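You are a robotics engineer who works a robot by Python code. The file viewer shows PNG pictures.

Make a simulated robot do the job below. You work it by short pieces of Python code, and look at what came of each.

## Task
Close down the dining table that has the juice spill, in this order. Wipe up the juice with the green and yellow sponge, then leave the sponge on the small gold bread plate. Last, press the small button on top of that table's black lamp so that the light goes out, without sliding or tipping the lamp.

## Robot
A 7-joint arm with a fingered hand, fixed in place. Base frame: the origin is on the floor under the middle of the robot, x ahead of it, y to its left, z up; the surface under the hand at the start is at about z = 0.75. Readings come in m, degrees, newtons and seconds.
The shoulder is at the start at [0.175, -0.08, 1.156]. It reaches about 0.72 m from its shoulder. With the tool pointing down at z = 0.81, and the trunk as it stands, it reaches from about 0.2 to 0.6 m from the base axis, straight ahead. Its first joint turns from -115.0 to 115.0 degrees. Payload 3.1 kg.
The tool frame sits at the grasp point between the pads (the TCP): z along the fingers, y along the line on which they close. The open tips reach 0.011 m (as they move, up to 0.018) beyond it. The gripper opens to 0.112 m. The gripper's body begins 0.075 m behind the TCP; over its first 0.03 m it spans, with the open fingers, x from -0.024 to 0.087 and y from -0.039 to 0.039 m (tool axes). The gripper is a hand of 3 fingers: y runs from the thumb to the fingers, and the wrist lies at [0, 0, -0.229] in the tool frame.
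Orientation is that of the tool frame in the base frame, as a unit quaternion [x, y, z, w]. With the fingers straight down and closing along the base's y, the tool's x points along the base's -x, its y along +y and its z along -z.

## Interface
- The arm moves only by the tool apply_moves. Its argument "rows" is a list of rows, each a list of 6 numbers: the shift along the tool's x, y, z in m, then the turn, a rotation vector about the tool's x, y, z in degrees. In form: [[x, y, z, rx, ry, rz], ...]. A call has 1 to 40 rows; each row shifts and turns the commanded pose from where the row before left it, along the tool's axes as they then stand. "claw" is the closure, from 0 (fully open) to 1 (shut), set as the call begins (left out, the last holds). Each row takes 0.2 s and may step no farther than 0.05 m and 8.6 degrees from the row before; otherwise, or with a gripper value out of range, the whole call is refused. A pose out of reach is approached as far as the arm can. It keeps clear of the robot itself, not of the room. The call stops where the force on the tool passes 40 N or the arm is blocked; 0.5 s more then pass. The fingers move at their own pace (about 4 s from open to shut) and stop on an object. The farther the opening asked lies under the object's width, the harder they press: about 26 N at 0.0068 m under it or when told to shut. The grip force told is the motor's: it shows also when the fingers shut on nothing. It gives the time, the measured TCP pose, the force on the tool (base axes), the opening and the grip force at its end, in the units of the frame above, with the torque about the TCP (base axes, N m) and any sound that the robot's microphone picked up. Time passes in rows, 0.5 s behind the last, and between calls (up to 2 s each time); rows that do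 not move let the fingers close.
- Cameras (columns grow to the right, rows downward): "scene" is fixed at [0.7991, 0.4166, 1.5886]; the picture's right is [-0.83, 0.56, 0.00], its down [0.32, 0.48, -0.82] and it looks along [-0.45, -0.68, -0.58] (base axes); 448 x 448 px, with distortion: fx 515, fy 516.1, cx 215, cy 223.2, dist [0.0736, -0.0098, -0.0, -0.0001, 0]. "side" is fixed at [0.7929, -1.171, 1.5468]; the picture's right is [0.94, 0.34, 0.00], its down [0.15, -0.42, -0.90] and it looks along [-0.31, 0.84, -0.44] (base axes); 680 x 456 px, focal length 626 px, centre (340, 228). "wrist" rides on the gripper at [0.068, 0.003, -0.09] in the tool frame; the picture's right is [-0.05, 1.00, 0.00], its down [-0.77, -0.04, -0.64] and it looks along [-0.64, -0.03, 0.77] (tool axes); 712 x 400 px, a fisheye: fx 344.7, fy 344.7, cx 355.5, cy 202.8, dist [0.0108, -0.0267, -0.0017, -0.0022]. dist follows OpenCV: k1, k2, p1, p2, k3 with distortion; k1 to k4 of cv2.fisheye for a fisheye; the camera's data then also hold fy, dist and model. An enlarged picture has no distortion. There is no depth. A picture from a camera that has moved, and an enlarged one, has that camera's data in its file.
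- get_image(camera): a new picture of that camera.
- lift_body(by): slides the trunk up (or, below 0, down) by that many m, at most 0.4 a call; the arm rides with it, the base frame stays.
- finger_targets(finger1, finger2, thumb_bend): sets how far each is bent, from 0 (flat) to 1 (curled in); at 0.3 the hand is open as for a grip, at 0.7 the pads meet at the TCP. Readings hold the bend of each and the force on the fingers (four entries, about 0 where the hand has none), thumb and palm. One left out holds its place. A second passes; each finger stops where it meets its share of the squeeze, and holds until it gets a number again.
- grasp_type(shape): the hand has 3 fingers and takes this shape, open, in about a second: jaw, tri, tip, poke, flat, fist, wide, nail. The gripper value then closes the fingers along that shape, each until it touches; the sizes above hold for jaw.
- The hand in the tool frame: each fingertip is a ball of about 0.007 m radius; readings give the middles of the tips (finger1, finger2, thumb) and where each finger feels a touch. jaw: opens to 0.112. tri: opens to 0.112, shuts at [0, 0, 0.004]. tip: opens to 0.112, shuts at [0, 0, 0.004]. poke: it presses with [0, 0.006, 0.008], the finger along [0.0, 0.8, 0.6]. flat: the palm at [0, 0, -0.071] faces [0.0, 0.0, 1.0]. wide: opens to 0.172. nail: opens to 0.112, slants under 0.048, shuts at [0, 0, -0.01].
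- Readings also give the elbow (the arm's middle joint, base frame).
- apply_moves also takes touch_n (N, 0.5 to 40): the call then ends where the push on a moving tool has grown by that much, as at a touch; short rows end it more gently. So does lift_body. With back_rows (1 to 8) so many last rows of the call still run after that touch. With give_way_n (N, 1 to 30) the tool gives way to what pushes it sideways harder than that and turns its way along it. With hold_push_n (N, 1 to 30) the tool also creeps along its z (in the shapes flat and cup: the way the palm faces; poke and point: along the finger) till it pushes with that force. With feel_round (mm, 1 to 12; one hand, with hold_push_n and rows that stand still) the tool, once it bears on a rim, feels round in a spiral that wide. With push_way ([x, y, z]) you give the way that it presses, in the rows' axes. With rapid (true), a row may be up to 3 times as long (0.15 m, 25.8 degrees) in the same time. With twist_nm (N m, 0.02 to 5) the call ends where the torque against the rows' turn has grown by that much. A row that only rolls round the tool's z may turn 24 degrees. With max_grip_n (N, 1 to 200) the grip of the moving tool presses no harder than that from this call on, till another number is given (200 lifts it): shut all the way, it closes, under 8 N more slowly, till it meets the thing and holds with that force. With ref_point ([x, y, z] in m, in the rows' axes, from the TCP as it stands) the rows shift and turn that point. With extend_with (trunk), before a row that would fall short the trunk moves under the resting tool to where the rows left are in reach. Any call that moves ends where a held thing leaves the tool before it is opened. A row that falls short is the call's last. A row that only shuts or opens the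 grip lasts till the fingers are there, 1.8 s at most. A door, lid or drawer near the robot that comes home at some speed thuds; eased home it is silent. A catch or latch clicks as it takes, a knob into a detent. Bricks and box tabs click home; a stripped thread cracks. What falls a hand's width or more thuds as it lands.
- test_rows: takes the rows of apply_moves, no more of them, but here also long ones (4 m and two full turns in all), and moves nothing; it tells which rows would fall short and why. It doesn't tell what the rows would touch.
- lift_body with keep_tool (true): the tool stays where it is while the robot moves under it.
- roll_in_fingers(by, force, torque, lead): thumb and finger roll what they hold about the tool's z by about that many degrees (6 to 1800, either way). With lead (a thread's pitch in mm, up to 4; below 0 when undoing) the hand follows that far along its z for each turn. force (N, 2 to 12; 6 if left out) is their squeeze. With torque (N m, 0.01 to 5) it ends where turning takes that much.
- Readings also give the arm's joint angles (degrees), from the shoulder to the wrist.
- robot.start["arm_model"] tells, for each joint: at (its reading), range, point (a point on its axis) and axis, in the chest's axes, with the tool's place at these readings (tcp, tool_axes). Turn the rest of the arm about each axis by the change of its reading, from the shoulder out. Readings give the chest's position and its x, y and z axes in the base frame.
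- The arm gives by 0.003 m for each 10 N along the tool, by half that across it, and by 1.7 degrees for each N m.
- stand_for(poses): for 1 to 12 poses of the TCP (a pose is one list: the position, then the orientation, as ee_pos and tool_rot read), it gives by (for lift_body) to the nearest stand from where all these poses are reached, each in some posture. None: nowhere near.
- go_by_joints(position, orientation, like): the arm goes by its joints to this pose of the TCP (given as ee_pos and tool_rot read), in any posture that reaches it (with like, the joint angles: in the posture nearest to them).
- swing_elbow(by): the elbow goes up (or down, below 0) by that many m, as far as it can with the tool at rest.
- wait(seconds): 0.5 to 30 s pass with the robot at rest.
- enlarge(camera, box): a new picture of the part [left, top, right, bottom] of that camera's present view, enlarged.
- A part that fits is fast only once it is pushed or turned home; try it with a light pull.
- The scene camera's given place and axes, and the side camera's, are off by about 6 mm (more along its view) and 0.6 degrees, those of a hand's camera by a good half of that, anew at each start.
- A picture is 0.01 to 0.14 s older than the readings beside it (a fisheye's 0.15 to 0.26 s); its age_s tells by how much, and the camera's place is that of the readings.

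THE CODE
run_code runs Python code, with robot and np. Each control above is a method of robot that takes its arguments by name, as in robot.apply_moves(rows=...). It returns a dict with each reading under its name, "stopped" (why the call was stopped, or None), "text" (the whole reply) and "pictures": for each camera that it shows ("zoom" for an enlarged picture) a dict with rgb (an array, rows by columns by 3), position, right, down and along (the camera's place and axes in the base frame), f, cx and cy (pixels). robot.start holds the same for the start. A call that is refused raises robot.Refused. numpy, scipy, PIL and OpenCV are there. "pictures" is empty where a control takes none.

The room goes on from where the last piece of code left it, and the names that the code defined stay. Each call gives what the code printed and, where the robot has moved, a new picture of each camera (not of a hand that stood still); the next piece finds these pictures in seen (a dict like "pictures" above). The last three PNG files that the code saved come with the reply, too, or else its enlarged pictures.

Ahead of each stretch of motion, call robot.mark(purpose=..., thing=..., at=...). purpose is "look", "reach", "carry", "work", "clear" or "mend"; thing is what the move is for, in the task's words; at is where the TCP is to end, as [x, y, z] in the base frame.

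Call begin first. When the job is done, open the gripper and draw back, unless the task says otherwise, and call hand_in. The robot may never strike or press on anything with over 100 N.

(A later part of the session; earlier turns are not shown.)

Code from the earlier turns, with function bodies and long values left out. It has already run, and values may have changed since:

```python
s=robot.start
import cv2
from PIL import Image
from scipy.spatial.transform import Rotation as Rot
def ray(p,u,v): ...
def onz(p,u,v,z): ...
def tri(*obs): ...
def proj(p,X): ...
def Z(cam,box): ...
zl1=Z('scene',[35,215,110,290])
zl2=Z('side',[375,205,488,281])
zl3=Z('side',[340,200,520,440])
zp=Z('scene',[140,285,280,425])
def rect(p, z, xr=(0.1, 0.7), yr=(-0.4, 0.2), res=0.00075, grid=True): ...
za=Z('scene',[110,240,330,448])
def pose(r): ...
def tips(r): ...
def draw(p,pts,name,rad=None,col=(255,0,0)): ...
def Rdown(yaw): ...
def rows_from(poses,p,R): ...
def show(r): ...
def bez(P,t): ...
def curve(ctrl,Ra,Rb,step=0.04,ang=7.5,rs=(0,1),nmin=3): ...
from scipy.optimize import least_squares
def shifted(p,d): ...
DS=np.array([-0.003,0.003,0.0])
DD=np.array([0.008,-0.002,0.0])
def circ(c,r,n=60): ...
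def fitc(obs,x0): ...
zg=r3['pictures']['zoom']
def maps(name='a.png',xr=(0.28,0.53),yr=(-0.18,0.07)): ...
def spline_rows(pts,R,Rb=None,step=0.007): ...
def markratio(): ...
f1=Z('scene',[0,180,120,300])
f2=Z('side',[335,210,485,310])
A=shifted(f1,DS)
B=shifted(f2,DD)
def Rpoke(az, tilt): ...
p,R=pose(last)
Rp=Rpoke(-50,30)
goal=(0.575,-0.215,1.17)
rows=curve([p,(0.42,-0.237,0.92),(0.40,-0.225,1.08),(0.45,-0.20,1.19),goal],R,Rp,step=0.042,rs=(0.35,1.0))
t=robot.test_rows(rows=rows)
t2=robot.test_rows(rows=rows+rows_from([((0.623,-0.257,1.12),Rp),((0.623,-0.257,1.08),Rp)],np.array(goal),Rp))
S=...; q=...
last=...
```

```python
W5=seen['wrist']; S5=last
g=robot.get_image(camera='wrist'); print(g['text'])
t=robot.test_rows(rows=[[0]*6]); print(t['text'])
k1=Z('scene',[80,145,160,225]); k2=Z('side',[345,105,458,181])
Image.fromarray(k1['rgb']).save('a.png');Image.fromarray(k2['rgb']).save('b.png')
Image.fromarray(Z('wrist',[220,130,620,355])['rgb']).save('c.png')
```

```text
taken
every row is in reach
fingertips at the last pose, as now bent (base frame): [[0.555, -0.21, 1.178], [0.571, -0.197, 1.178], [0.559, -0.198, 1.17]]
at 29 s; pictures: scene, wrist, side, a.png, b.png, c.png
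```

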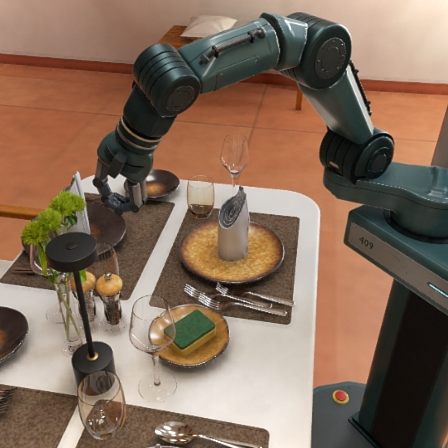

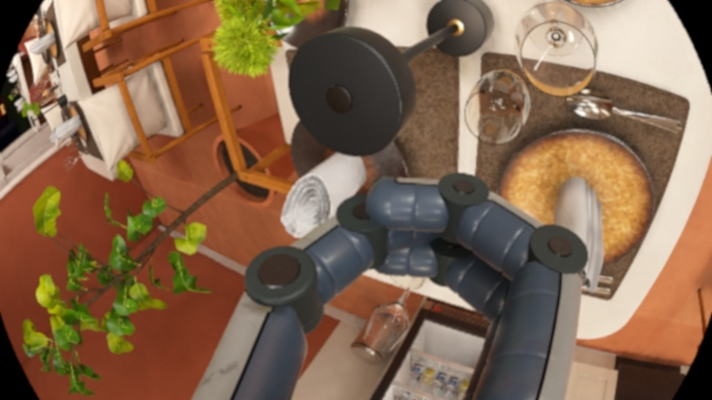

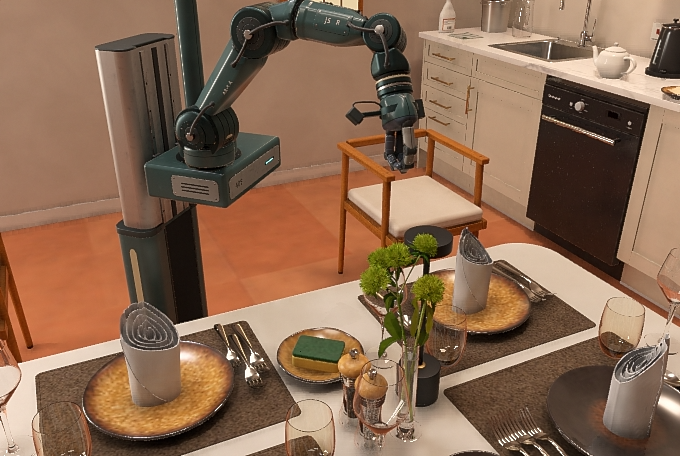

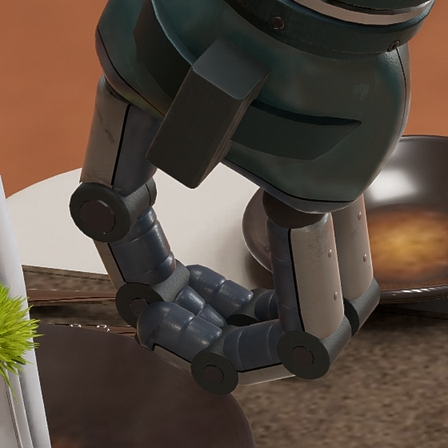

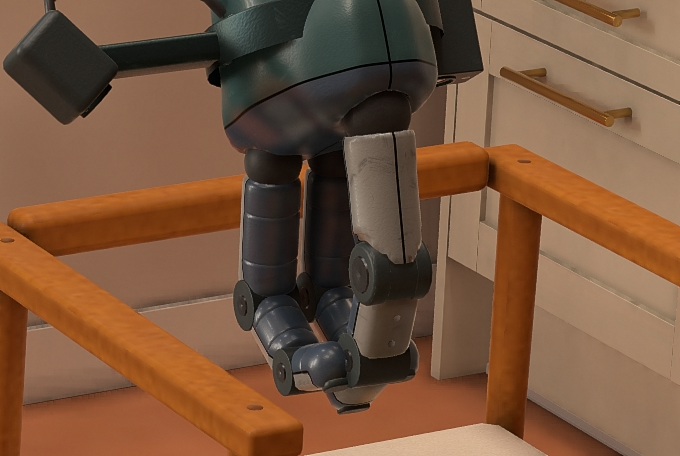

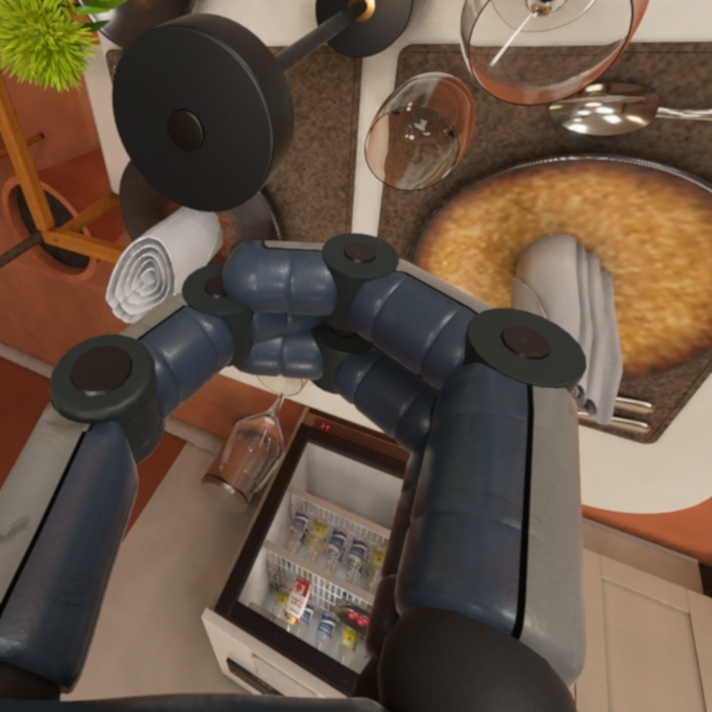

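```python
last=robot.wait(seconds=1.0); print(last['text'])
zw=Z('wrist',[270,15,430,175]); Image.fromarray(zw['rgb']).save('a.png')
Image.fromarray(Z('scene',[80,145,160,225])['rgb']).save('b.png')
```

```text
time_s: 29.6
ee_pos: [0.5751, -0.2162, 1.17]
tool_rot: [-0.329, 0.908, -0.243, 0.089]
ft_force: [0.1, -0.4, 0.6]
mean force: [-0.15, -0.13, 0.21]
wrist_torque: [-0.01, -0.04, 0.03]
gripper_width: 0.0
gripper_force: 0.0
shape: poke
bend: [0.73, 0.73, 1.0]
finger forces: [0.0, 0.1, 0.1, 0.0, 0.0, 0.1]
fingertips: [[0.0108, 0.0145, -0.018], [-0.01, 0.0138, -0.0187], [0.0004, 0.0217, -0.0163]]
joint angles: [57.2, -55.4, 26.5, 71.4, -24.6, 63.3, -124.2]
elbow: [0.2671, -0.1216, 1.3671]
trunk travel left (down, up): [-0.749, 0.241]
chest position: [0.003, -0.0, 1.17]
chest axes: [[1.0, 0.0, -0.0013], [0.0, 1.0, 0.0003], [0.0013, -0.0003, 1.0]]
at 30 s; pictures: scene, wrist, side, a.png, b.png
```

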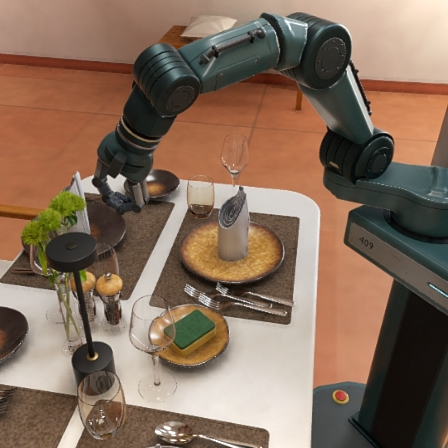

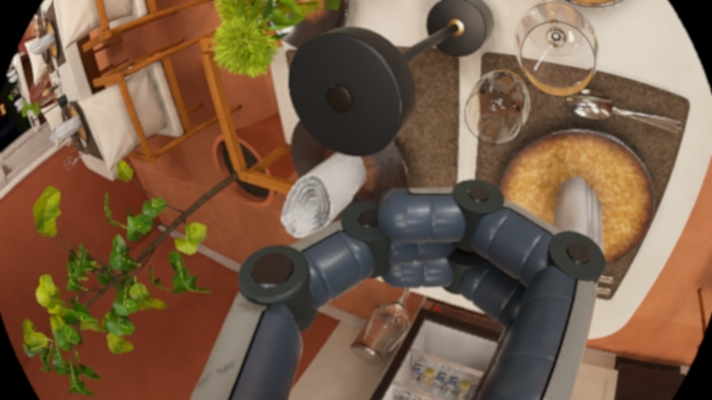

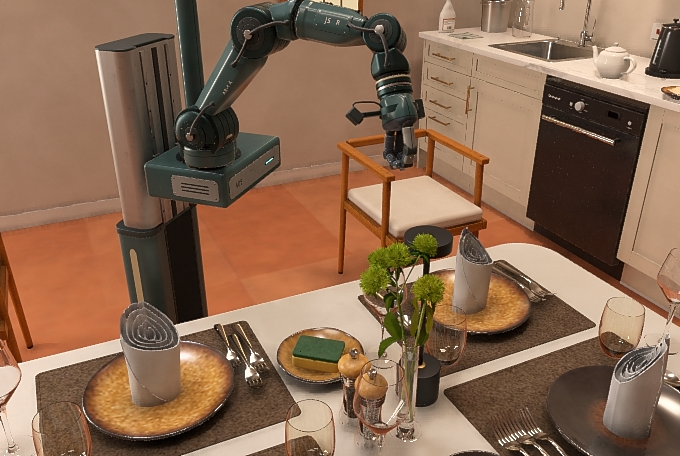

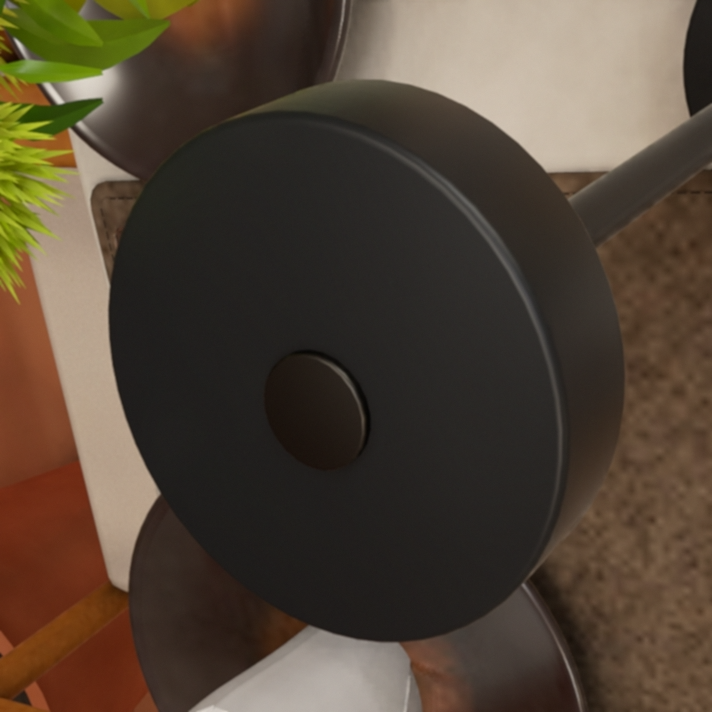

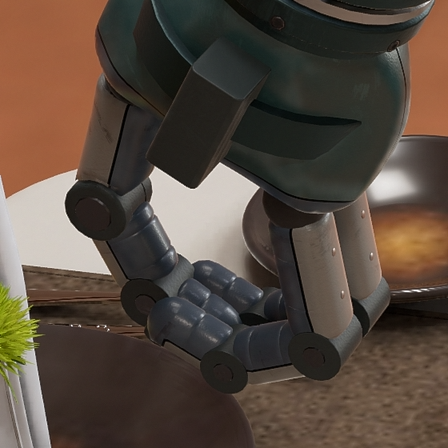

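```python
robot.mark(purpose='mend',thing='free the thumb for pressing the lamp button',at=[0.575,-0.216,1.17])
last=robot.finger_targets(thumb_bend=0.6); print(last['text'])
Image.fromarray(Z('scene',[80,145,160,225])['rgb']).save('b.png')
Image.fromarray(Z('side',[345,105,458,181])['rgb']).save('c.png')
```

```text
time_s: 30.9
ee_pos: [0.5751, -0.2162, 1.17]
tool_rot: [-0.329, 0.908, -0.243, 0.089]
ft_force: [0.9, -0.4, -0.7]
mean force: [-0.3, 0.05, 0.17]
wrist_torque: [0.0, 0.01, -0.01]
gripper_width: 0.0
gripper_force: 0.0
shape: fingers
bend: [0.78, 0.79, 0.84]
finger forces: [0.0, 0.0, 0.1, 0.0, 0.0, 0.0]
fingertips: [[0.0097, 0.0086, -0.0244], [-0.0104, 0.0096, -0.0234], [0.0, 0.0109, -0.0143]]
joint angles: [57.2, -55.4, 26.5, 71.4, -24.6, 63.3, -124.2]
elbow: [0.2671, -0.1216, 1.3671]
trunk travel left (down, up): [-0.749, 0.241]
chest position: [0.003, -0.0, 1.17]
chest axes: [[1.0, 0.0, -0.0013], [0.0, 1.0, 0.0003], [0.0013, -0.0003, 1.0]]
at 31 s; pictures: scene, wrist, side, b.png, c.png
```

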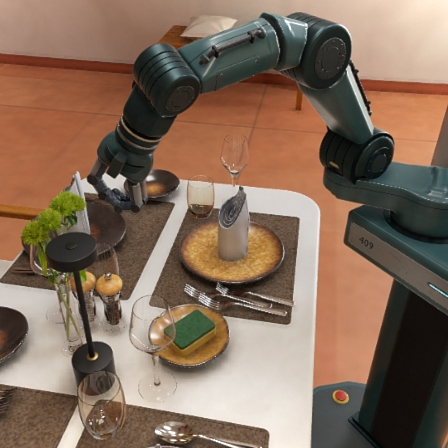

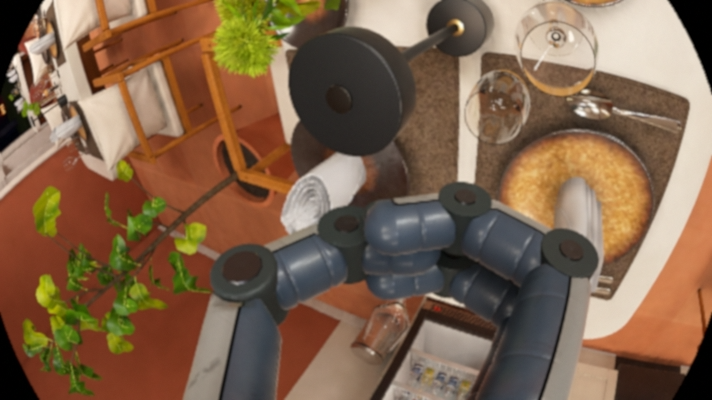

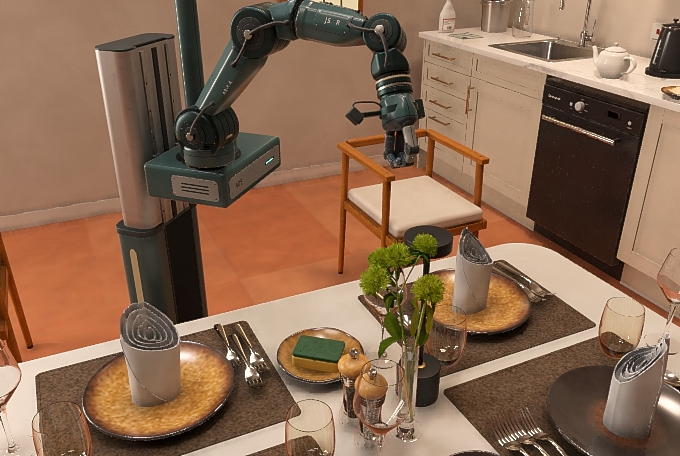

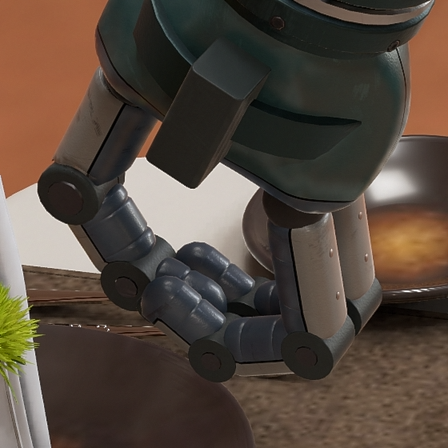

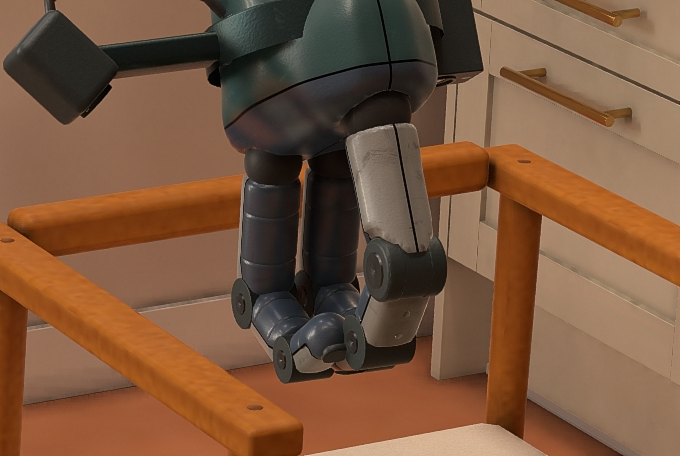

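```python
last=robot.finger_targets(thumb_bend=0.4); print(last['text'])
Image.fromarray(Z('scene',[70,140,160,230])['rgb']).save('b.png')
Image.fromarray(Z('side',[345,105,458,181])['rgb']).save('c.png')
```

```text
time_s: 32.1
ee_pos: [0.5751, -0.2162, 1.1701]
tool_rot: [-0.329, 0.908, -0.243, 0.089]
ft_force: [-0.1, 0.2, -0.1]
mean force: [-0.13, 0.02, -0.2]
wrist_torque: [-0.01, 0.01, -0.01]
gripper_width: 0.0441
gripper_force: 0.0
shape: fingers
bend: [0.78, 0.78, 0.37]
finger forces: [0.0, 0.1, 0.1, 0.1, 0.0, 0.0]
fingertips: [[0.0098, 0.0102, -0.0244], [-0.0092, 0.01, -0.0243], [0.0001, -0.0404, 0.0014]]
joint angles: [57.2, -55.4, 26.5, 71.4, -24.6, 63.3, -124.2]
elbow: [0.2671, -0.1216, 1.3671]
trunk travel left (down, up): [-0.749, 0.241]
chest position: [0.003, -0.0, 1.17]
chest axes: [[1.0, 0.0, -0.0013], [0.0, 1.0, 0.0003], [0.0013, -0.0003, 1.0]]
at 32 s; pictures: scene, wrist, side, b.png, c.png
```

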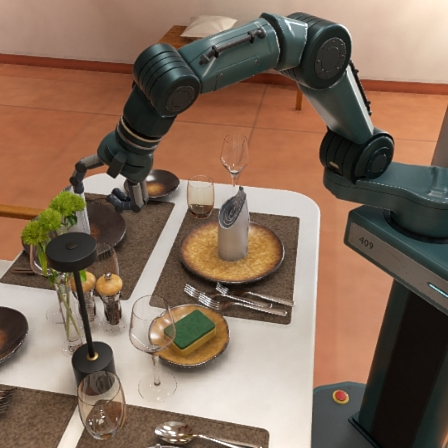

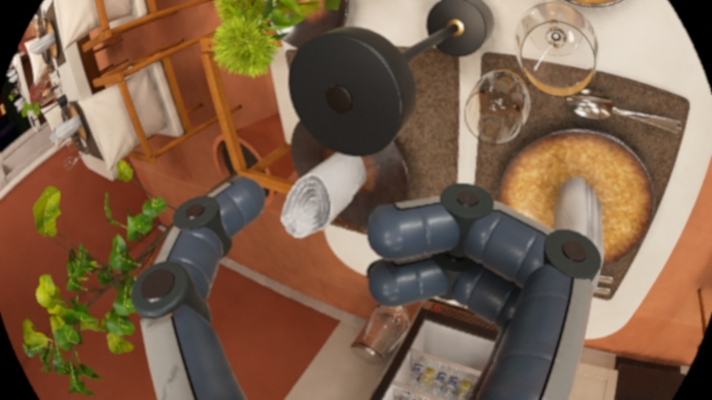

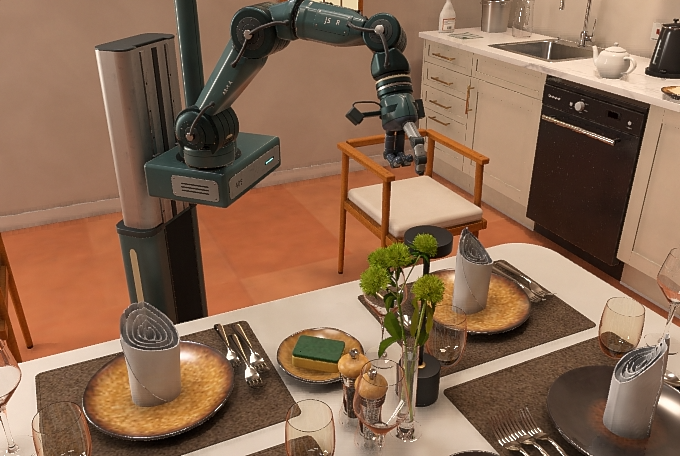

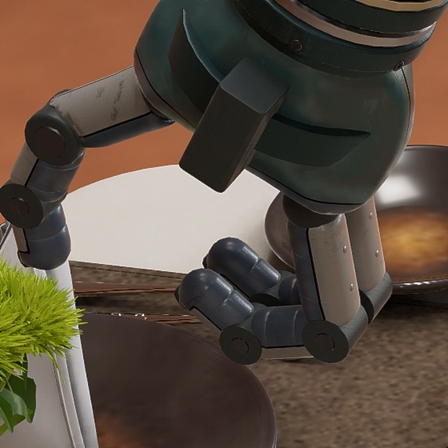

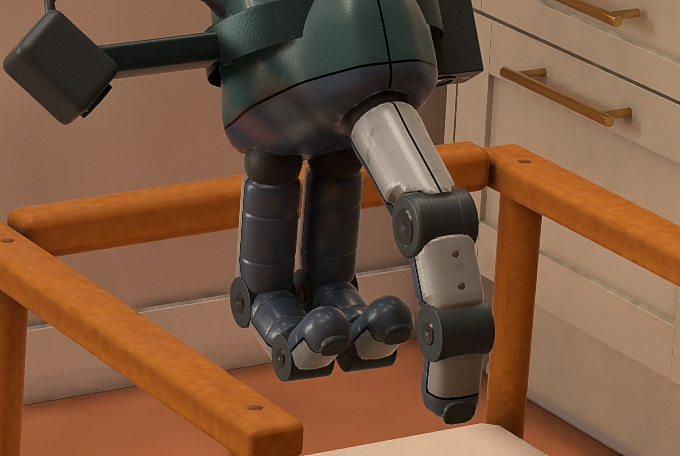

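```python
for z in (1.078,1.081,1.084): print(z,onz(zw,315,410,z))
print(tri((zw,315,410),(shifted(zl1,DS),213,182),(shifted(zl2,DD),326,179)))
print(tri((zw,315,410),(shifted(zl2,DD),326,179)))
rim=[(109,320),(145,182),(290,112),(440,180),(540,310),(568,440),(530,575),(390,641),(270,605),(160,495)]
for z in (1.076,1.079,1.082):
    P=np.array([onz(zw,u,v,z) for u,v in rim])[:,:2]
    r=least_squares(lambda x:np.linalg.norm(P-x[:2],axis=1)-x[2],[0.62,-0.26,0.04]); print(z,r.x,np.abs(r.fun).max())
k1=shifted(Z('scene',[40,150,160,270]),DS); k2=shifted(Z('side',[340,140,500,250]),DD)
draw(k1,tips(last),'a.png',0.007); draw(k2,tips(last),'b.png',0.007); draw(seen['wrist'],tips(last),'c.png',0.007)
p,R=pose(last); th=np.array(last['fingertips'][2])
Rq=Rpoke(-50,20); Bt=np.array([0.6235,-0.257,1.081])
print(robot.test_rows(rows=rows_from([(Bt+[0,0,0.03]-Rq.apply(th),Rq),(Bt+[0,0,0.0]-Rq.apply(th),Rq)],p,R))['text'])
```

```text
1.078 [ 0.6285 -0.2579  1.078 ]
1.081 [ 0.6261 -0.2573  1.081 ]
1.084 [ 0.6237 -0.2567  1.084 ]
(array([ 0.6242, -0.2565,  1.0818]), [0.0011, 0.0024, 0.0017])
(array([ 0.6259, -0.2572,  1.0813]), [0.0, 0.0])
1.076 [ 0.629  -0.2577  0.0421] 0.000477177981178363
1.079 [ 0.6266 -0.2571  0.0414] 0.0004686974358500337
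1.082 [ 0.6242 -0.2565  0.0406] 0.0004602168411419749
every row is in reach
fingertips at the last pose, as now bent (base frame): [[0.58, -0.221, 1.088], [0.595, -0.208, 1.089], [0.624, -0.259, 1.081]]
at 32 s; pictures: scene, wrist, side, a.png, b.png, c.png
```

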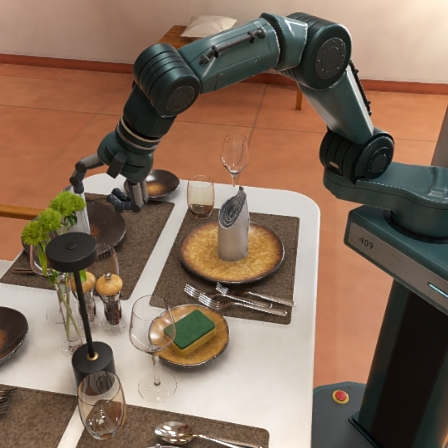

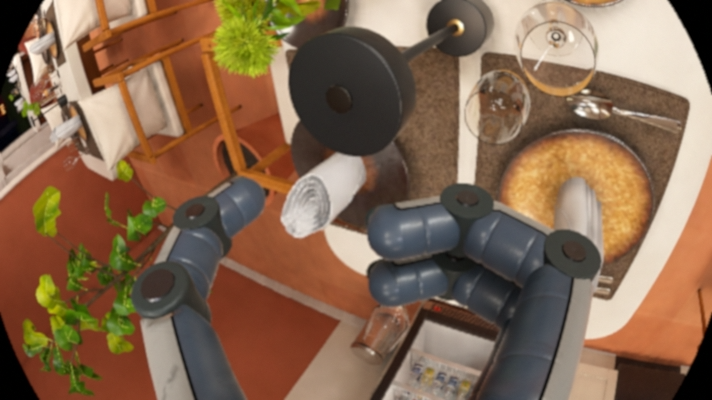

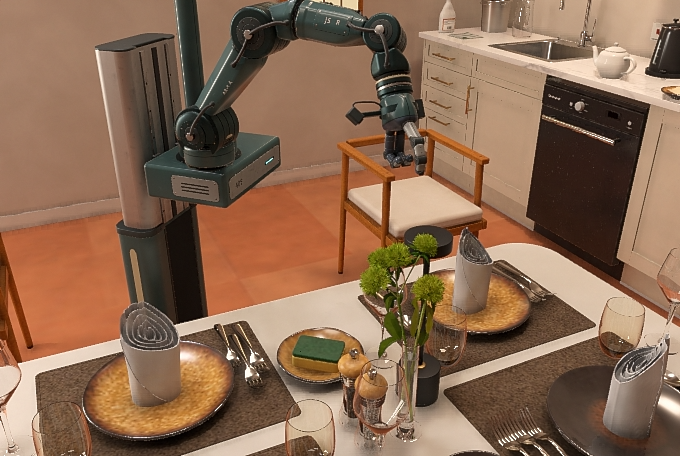

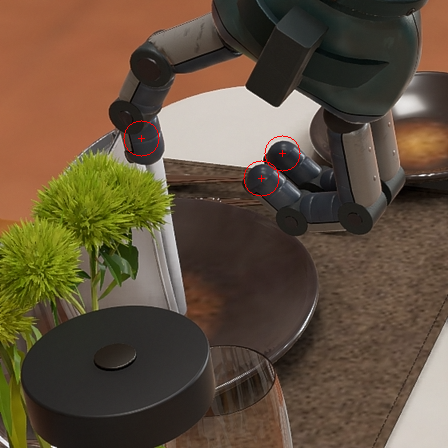

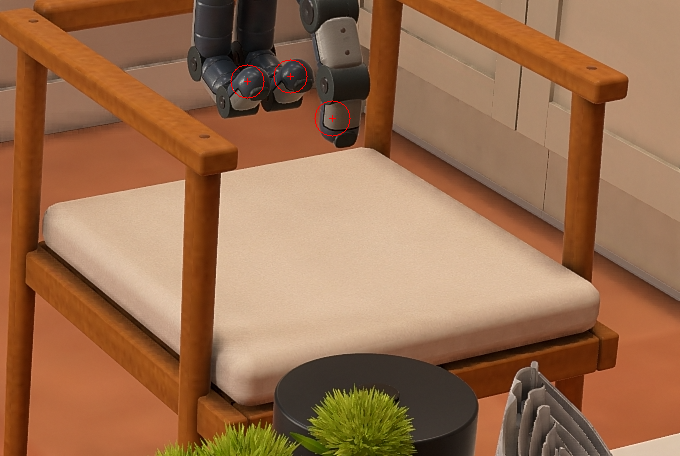

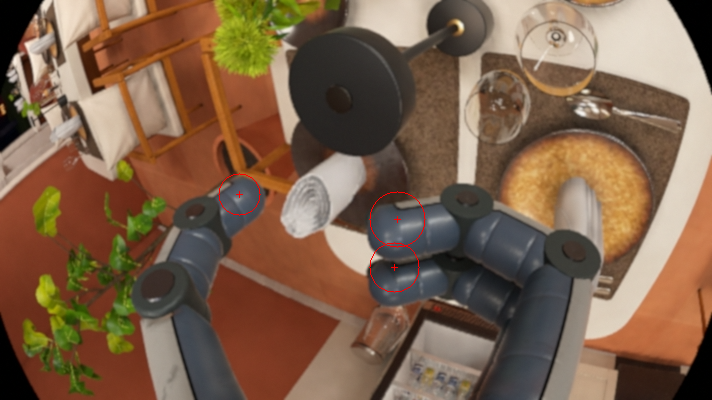

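```python
p,R=pose(last); th=np.array([0,-0.0415,0.002])
Bt=np.array([0.6248,-0.2568,1.0818])
goal=Bt+[0,0,0.022]-Rq.apply(th)
rows=curve([p,goal+[0,0,0.04],goal],R,Rq,step=0.022)
robot.mark(purpose='reach',thing='small button on top of the black lamp',at=[float(x) for x in goal])
last=robot.apply_moves(rows=rows); show(last); print(tips(last))
k1=shifted(Z('scene',[35,195,125,285]),DS); k2=shifted(Z('side',[365,190,485,270]),DD)
kw=Z('wrist',[130,110,370,290])
for k,n in ((k1,'a.png'),(k2,'b.png'),(kw,'c.png')):
    T=tips(last)[2]; draw(k,[T,[T[0],T[1],Bt[2]]],n)
ON={c:robot.get_image(camera=c)['pictures'][c] for c in ('scene','side','wrist')}
```

```text
stopped None
time_s 33.7
ee_pos [0.5985, -0.2281, 1.0924]
tool_rot [-0.337, 0.925, -0.164, 0.058]
ft_force [-0.7, -0.1, 0.5]
wrist_torque [0.0, -0.04, -0.02]
gripper_width 0.0436
gripper_force 0.1
bend [0.78, 0.78, 0.37]
finger forces [0.1, 0.0, 0.0, 0.0, 0.1, 0.0]
fingertips [[0.0098, 0.0102, -0.0244], [-0.0092, 0.01, -0.0243], [-0.0007, -0.0421, 0.0]]
joint angles [52.9, -45.1, 40.1, 63.8, -15.1, 61.8, -132.4]
elbow [0.3177, -0.1346, 1.3313]
chest position [0.0033, -0.0002, 1.17]
yaw/tilt [ 38.2908 -12.5889 -15.7218]
[[ 0.5795 -0.2206  1.1119]
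 [ 0.5942 -0.2086  1.1118]
 [ 0.6245 -0.2579  1.1068]]
at 34 s; pictures: scene, wrist, side, a.png, b.png, c.png
```

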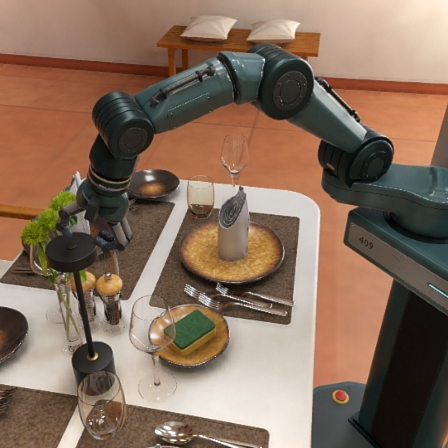

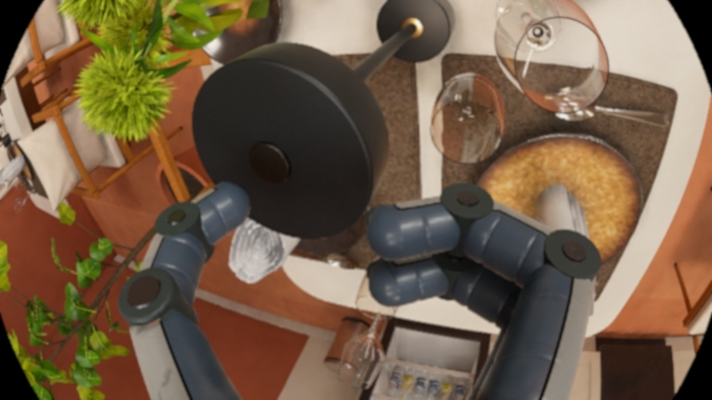

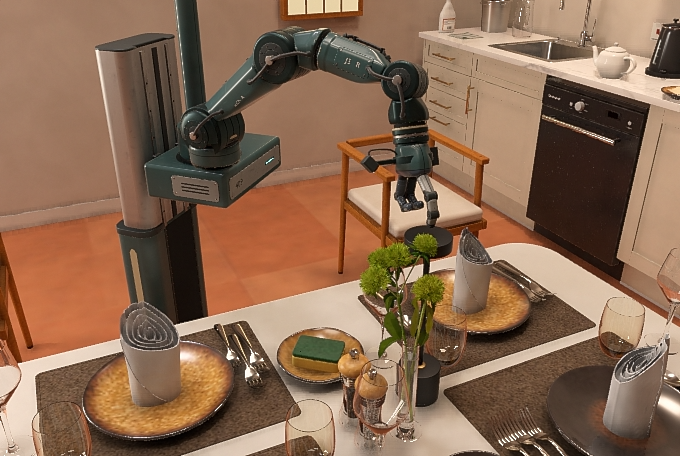

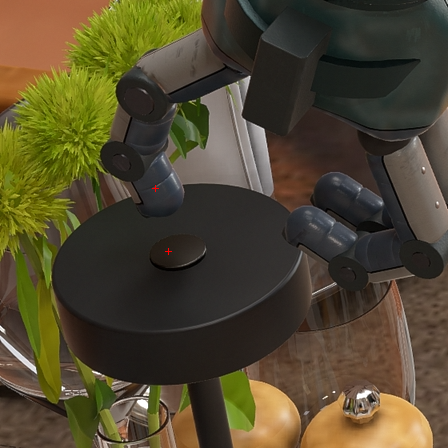

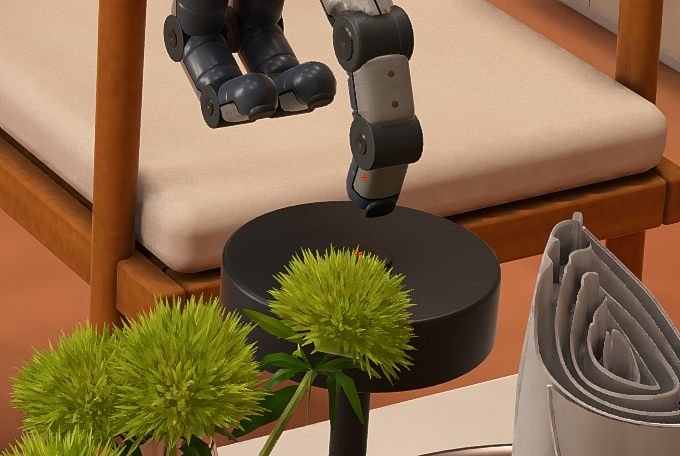

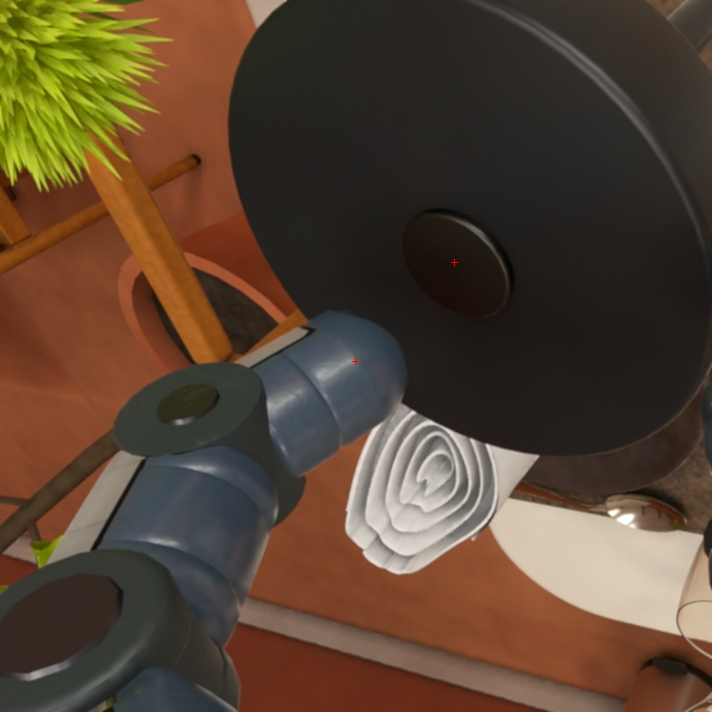

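```python
p,R=pose(last); H=p.copy()
d=np.array([-0.002,0.001,0])
dz=[0.004,0.008,0.0115]+list(np.arange(0.013,0.0275,0.0015))
poses=[(p+d*min(1,z/0.008)-[0,0,z],R) for z in dz]
rows=rows_from(poses,p,R)
up=R.inv().apply([0,0,1.0])
rows+=[list(map(float,up*h))+[0,0,0] for h in (0.008,0.014)]
robot.mark(purpose='work',thing='press the small button on top of the black lamp',at=[float(x) for x in p+d-[0,0,0.021]])
last=robot.apply_moves(rows=rows,touch_n=5,back_rows=2); print(last['text']); print(len(rows))
OFF={c:robot.get_image(camera=c)['pictures'][c] for c in ('scene','side','wrist')}
Image.fromarray(np.hstack([ON['scene']['rgb'],OFF['scene']['rgb']])).save('a.png')
Image.fromarray(np.hstack([ON['side']['rgb'],OFF['side']['rgb']])).save('b.png')
```

```text
time_s: 37.3
ee_pos: [0.5974, -0.2256, 1.0946]
tool_rot: [-0.337, 0.925, -0.164, 0.058]
ft_force: [-0.8, -0.8, 0.6]
wrist_torque: [-0.02, -0.03, 0.0]
gripper_width: 0.0444
gripper_force: 0.0
shape: fingers
bend: [0.78, 0.78, 0.36]
finger forces: [0.1, 0.1, 0.0, 0.0, 0.1, 0.1]
fingertips: [[0.0098, 0.0102, -0.0244], [-0.0092, 0.01, -0.0243], [-0.0001, -0.0428, -0.0008]]
joint angles: [52.5, -44.7, 39.5, 64.4, -15.1, 61.9, -132.3]
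elbow: [0.319, -0.1364, 1.332]
joints allow a turn about the tool's z of: [310.0, -40.0]
a touch in row 11; it went on from row 14
trunk travel left (down, up): [-0.749, 0.241]
chest position: [0.0032, -0.0, 1.17]
chest axes: [[1.0, 0.0, -0.0015], [0.0, 1.0, 0.0003], [0.0015, -0.0003, 1.0]]
heard: click
15
at 37 s; pictures: scene, wrist, side, a.png, b.png
```

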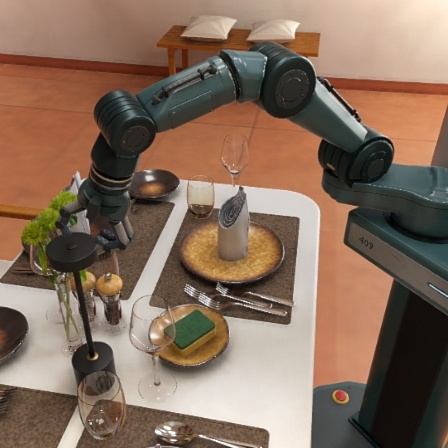

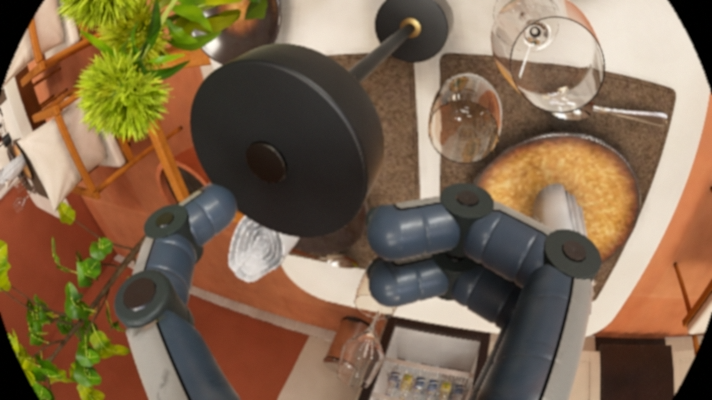

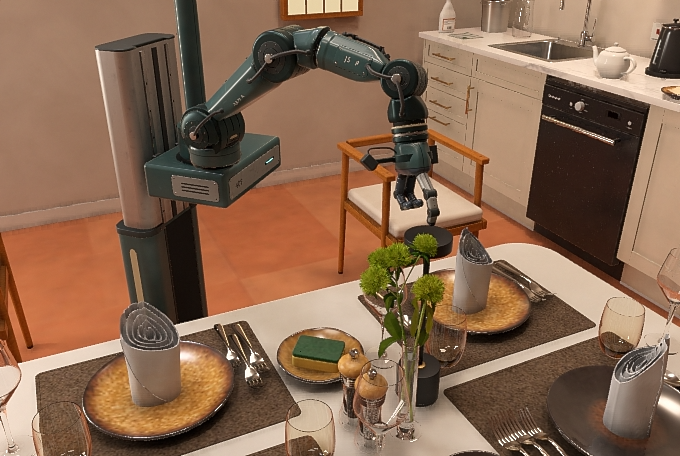

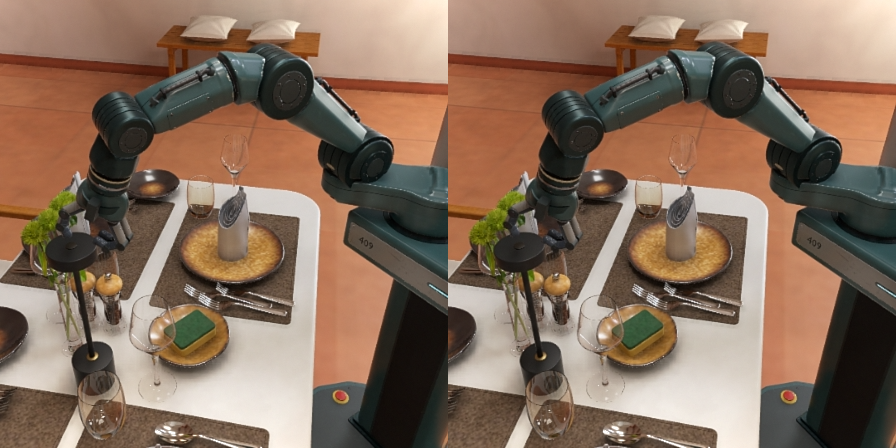

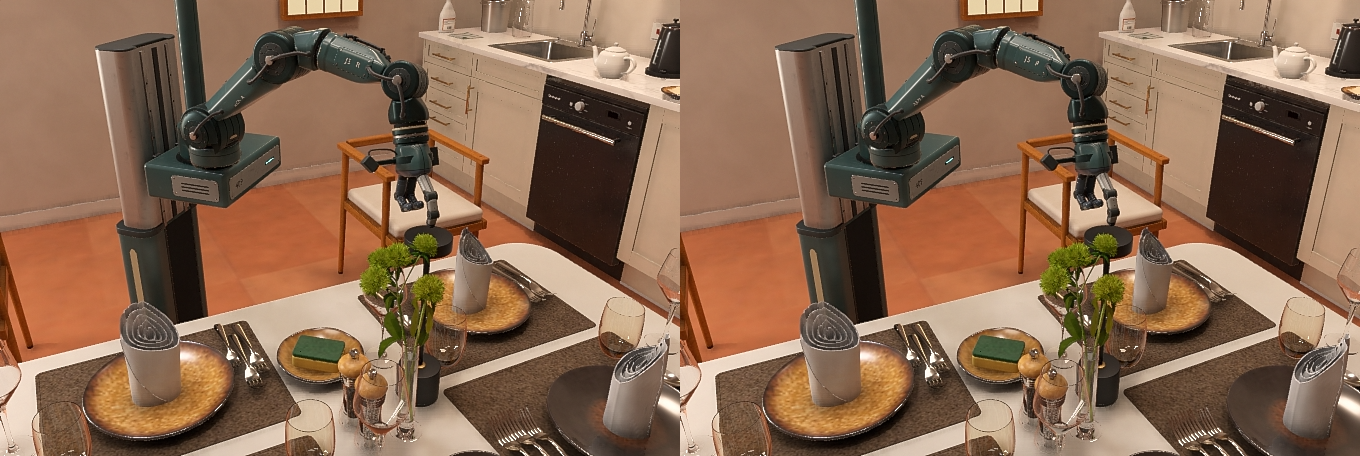

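```python
ims=[]
for c in ('scene','side'):
    a=cv2.GaussianBlur(ON[c]['rgb'].astype(float),(0,0),1.2); b=cv2.GaussianBlur(OFF[c]['rgb'].astype(float),(0,0),1.2)
    ims.append(np.clip(128+(b-a)*8,0,255).astype(np.uint8)[:448])
Image.fromarray(np.hstack(ims)).save('a.png')
for c,pts in (('scene',[(50,375),(125,365),(130,390),(30,310),(280,400),(100,120)]),('side',[(430,420),(450,440),(320,300),(560,270)])):
    for u,v in pts:
        print(c,u,v,*[P[c]['rgb'][v-4:v+4,u-4:u+4].mean((0,1)).round(1) for P in (s['pictures'],ON,OFF)])
n3=Z('scene',[20,210,200,448]); n4=Z('side',[340,200,520,440])
Image.fromarray(np.hstack([zg['rgb'],n3['rgb']])).save('b.png')
Image.fromarray(np.hstack([zl3['rgb'],n4['rgb']])).save('c.png')
```

```text
scene 50 375 [218.6 208.4 198.5] [215.4 204.6 193.4] [209.3 199.3 187.5]
scene 125 365 [218.  208.6 198.9] [209.8 198.8 185.5] [196.6 187.3 176. ]
scene 130 390 [229.9 218.9 206.8] [220.4 208.  192.7] [206.9 196.1 182.3]
scene 30 310 [205.5 197.  189.4] [205.3 196.9 189.6] [205.1 196.9 190. ]
scene 280 400 [229.  220.2 210.6] [236.5 229.8 221.6] [234.9 228.2 220.4]
scene 100 120 [157.8  93.9  61.8] [32.  28.5 24.7] [43.9 34.2 26.2]
side 430 420 [187.7 163.7 143. ] [183.2 159.6 138.7] [175.6 153.7 134.7]
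side 450 440 [213.2 190.1 168.8] [212.  189.  167.2] [205.7 183.9 162.9]
side 320 300 [210.2 187.3 163.9] [219.1 197.5 176. ] [217.5 196.3 175.6]
side 560 270 [221.2 195.9 170.8] [220.  195.  170.2] [219.2 194.8 170.1]
at 37 s; pictures: a.png, b.png, c.png
```

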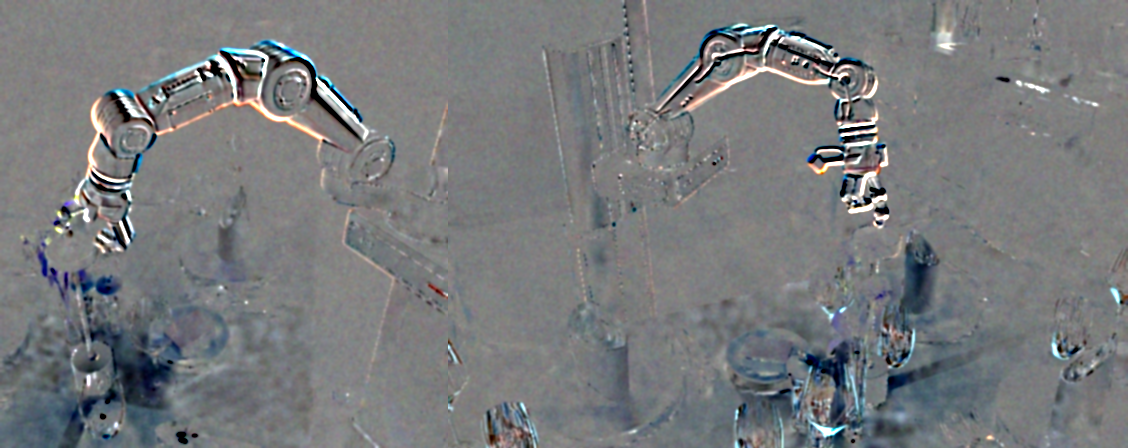

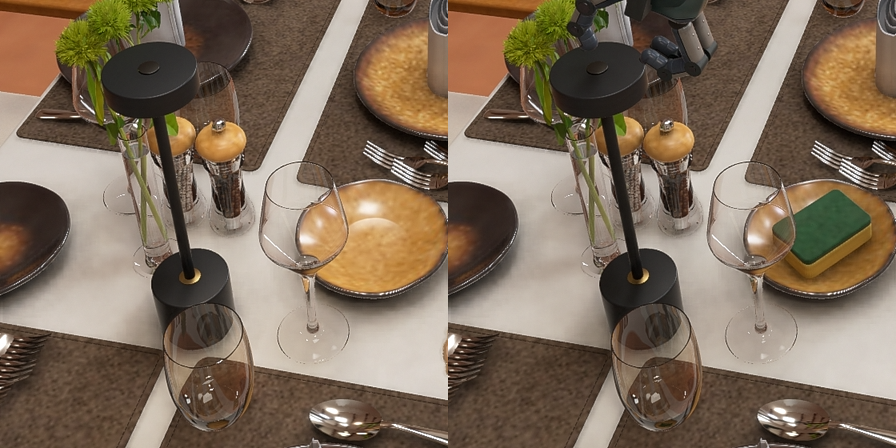

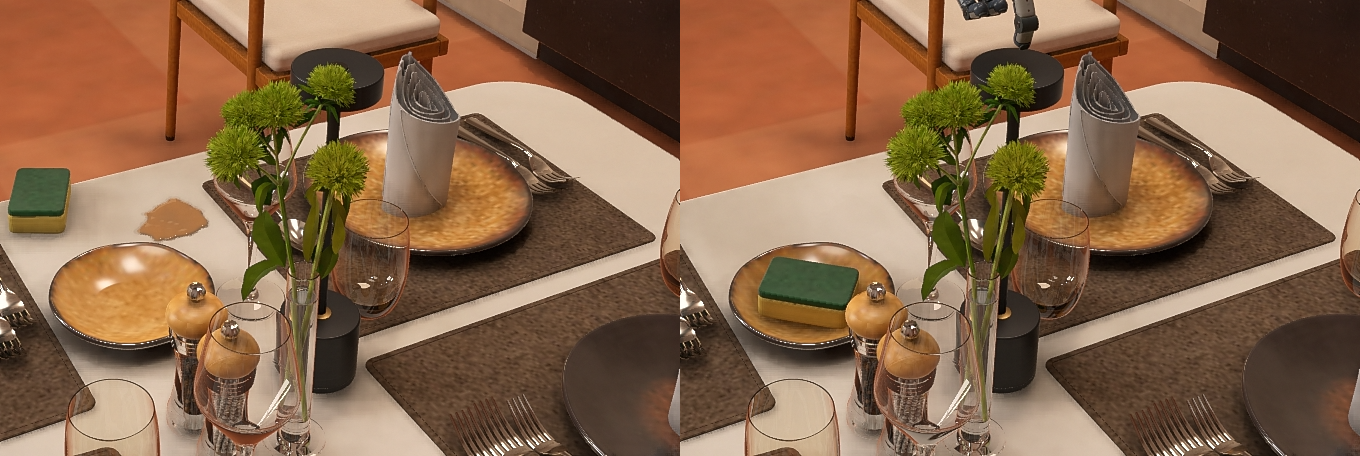

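```python
n5=Z('scene',[140,285,280,425]); n6=Z('scene',[110,240,330,448])
Image.fromarray(np.hstack([zp['rgb'],n5['rgb']])).save('a.png')
crop=lambda im:cv2.resize(im[290:448,150:400],None,fx=3,fy=3,interpolation=cv2.INTER_CUBIC)
Image.fromarray(np.hstack([crop(zg['rgb']),crop(n3['rgb'])])).save('b.png')
Image.fromarray(np.hstack([za['rgb'],n6['rgb']])).save('c.png')
```

```text
at 37 s; pictures: a.png, b.png, c.png
```

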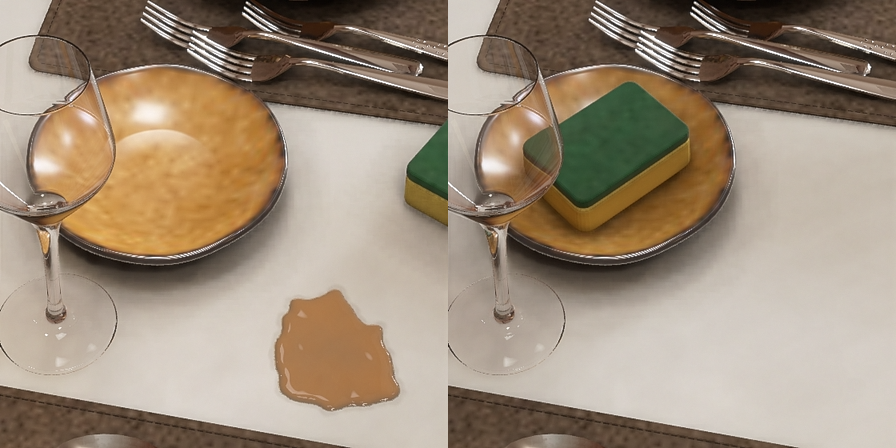

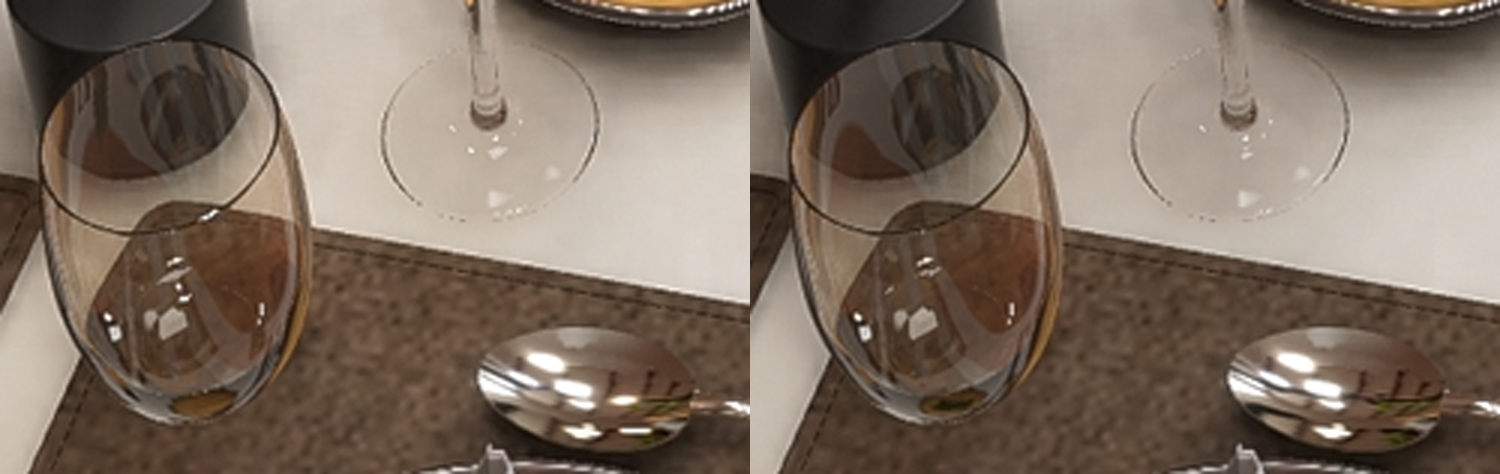

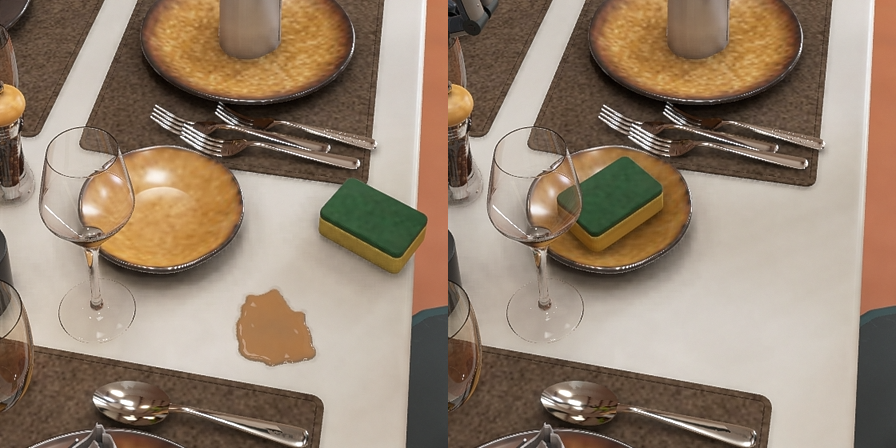

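```python
p,R=pose(last)
goal=np.array([0.48,-0.14,1.22])
rows=curve([p,p+[-0.015,0.015,0.09],goal],R,Rpoke(-60,12),step=0.04,rs=(0.2,1))
t=robot.test_rows(rows=rows); print(len(rows),t['text'])
if 'every row is in reach' in t['text']:
    robot.mark(purpose='clear',thing='draw back from the black lamp',at=goal.tolist())
    last=robot.apply_moves(rows=rows,claw=0.0); print(last['text'])
    n3=Z('scene',[20,210,200,448]); n4=Z('side',[340,200,520,440])
    Image.fromarray(np.hstack([zg['rgb'],n3['rgb']])).save('b.png')
    Image.fromarray(np.hstack([zl3['rgb'],n4['rgb']])).save('c.png')
```

```text
7 every row is in reach
fingertips at the last pose, as now bent (base frame): [[0.463, -0.134, 1.241], [0.481, -0.124, 1.242], [0.501, -0.178, 1.229]]
time_s: 39.2
ee_pos: [0.4786, -0.1399, 1.2197]
tool_rot: [-0.258, 0.961, -0.098, 0.029]
ft_force: [0.4, 0.2, -0.6]
wrist_torque: [0.03, -0.02, 0.02]
gripper_width: 0.0003
gripper_force: 0.0
shape: poke
bend: [0.8, 0.8, 0.34]
finger forces: [0.0, 0.1, 0.1, 0.0, 0.1, 0.0]
fingertips: [[0.0096, 0.0098, -0.0276], [-0.0098, 0.0098, -0.0277], [-0.0005, -0.0001, 0.0036]]
joint angles: [50.1, -51.3, 11.4, 74.9, -10.1, 87.7, -119.1]
elbow: [0.2311, -0.108, 1.3996]
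joints allow a turn about the tool's z of: [310.0, -50.0]
trunk travel left (down, up): [-0.749, 0.241]
chest position: [0.0025, 0.0002, 1.17]
chest axes: [[1.0, 0.0, -0.0009], [0.0, 1.0, 0.0001], [0.0009, -0.0001, 1.0]]
at 39 s; pictures: scene, wrist, side, b.png, c.png
```

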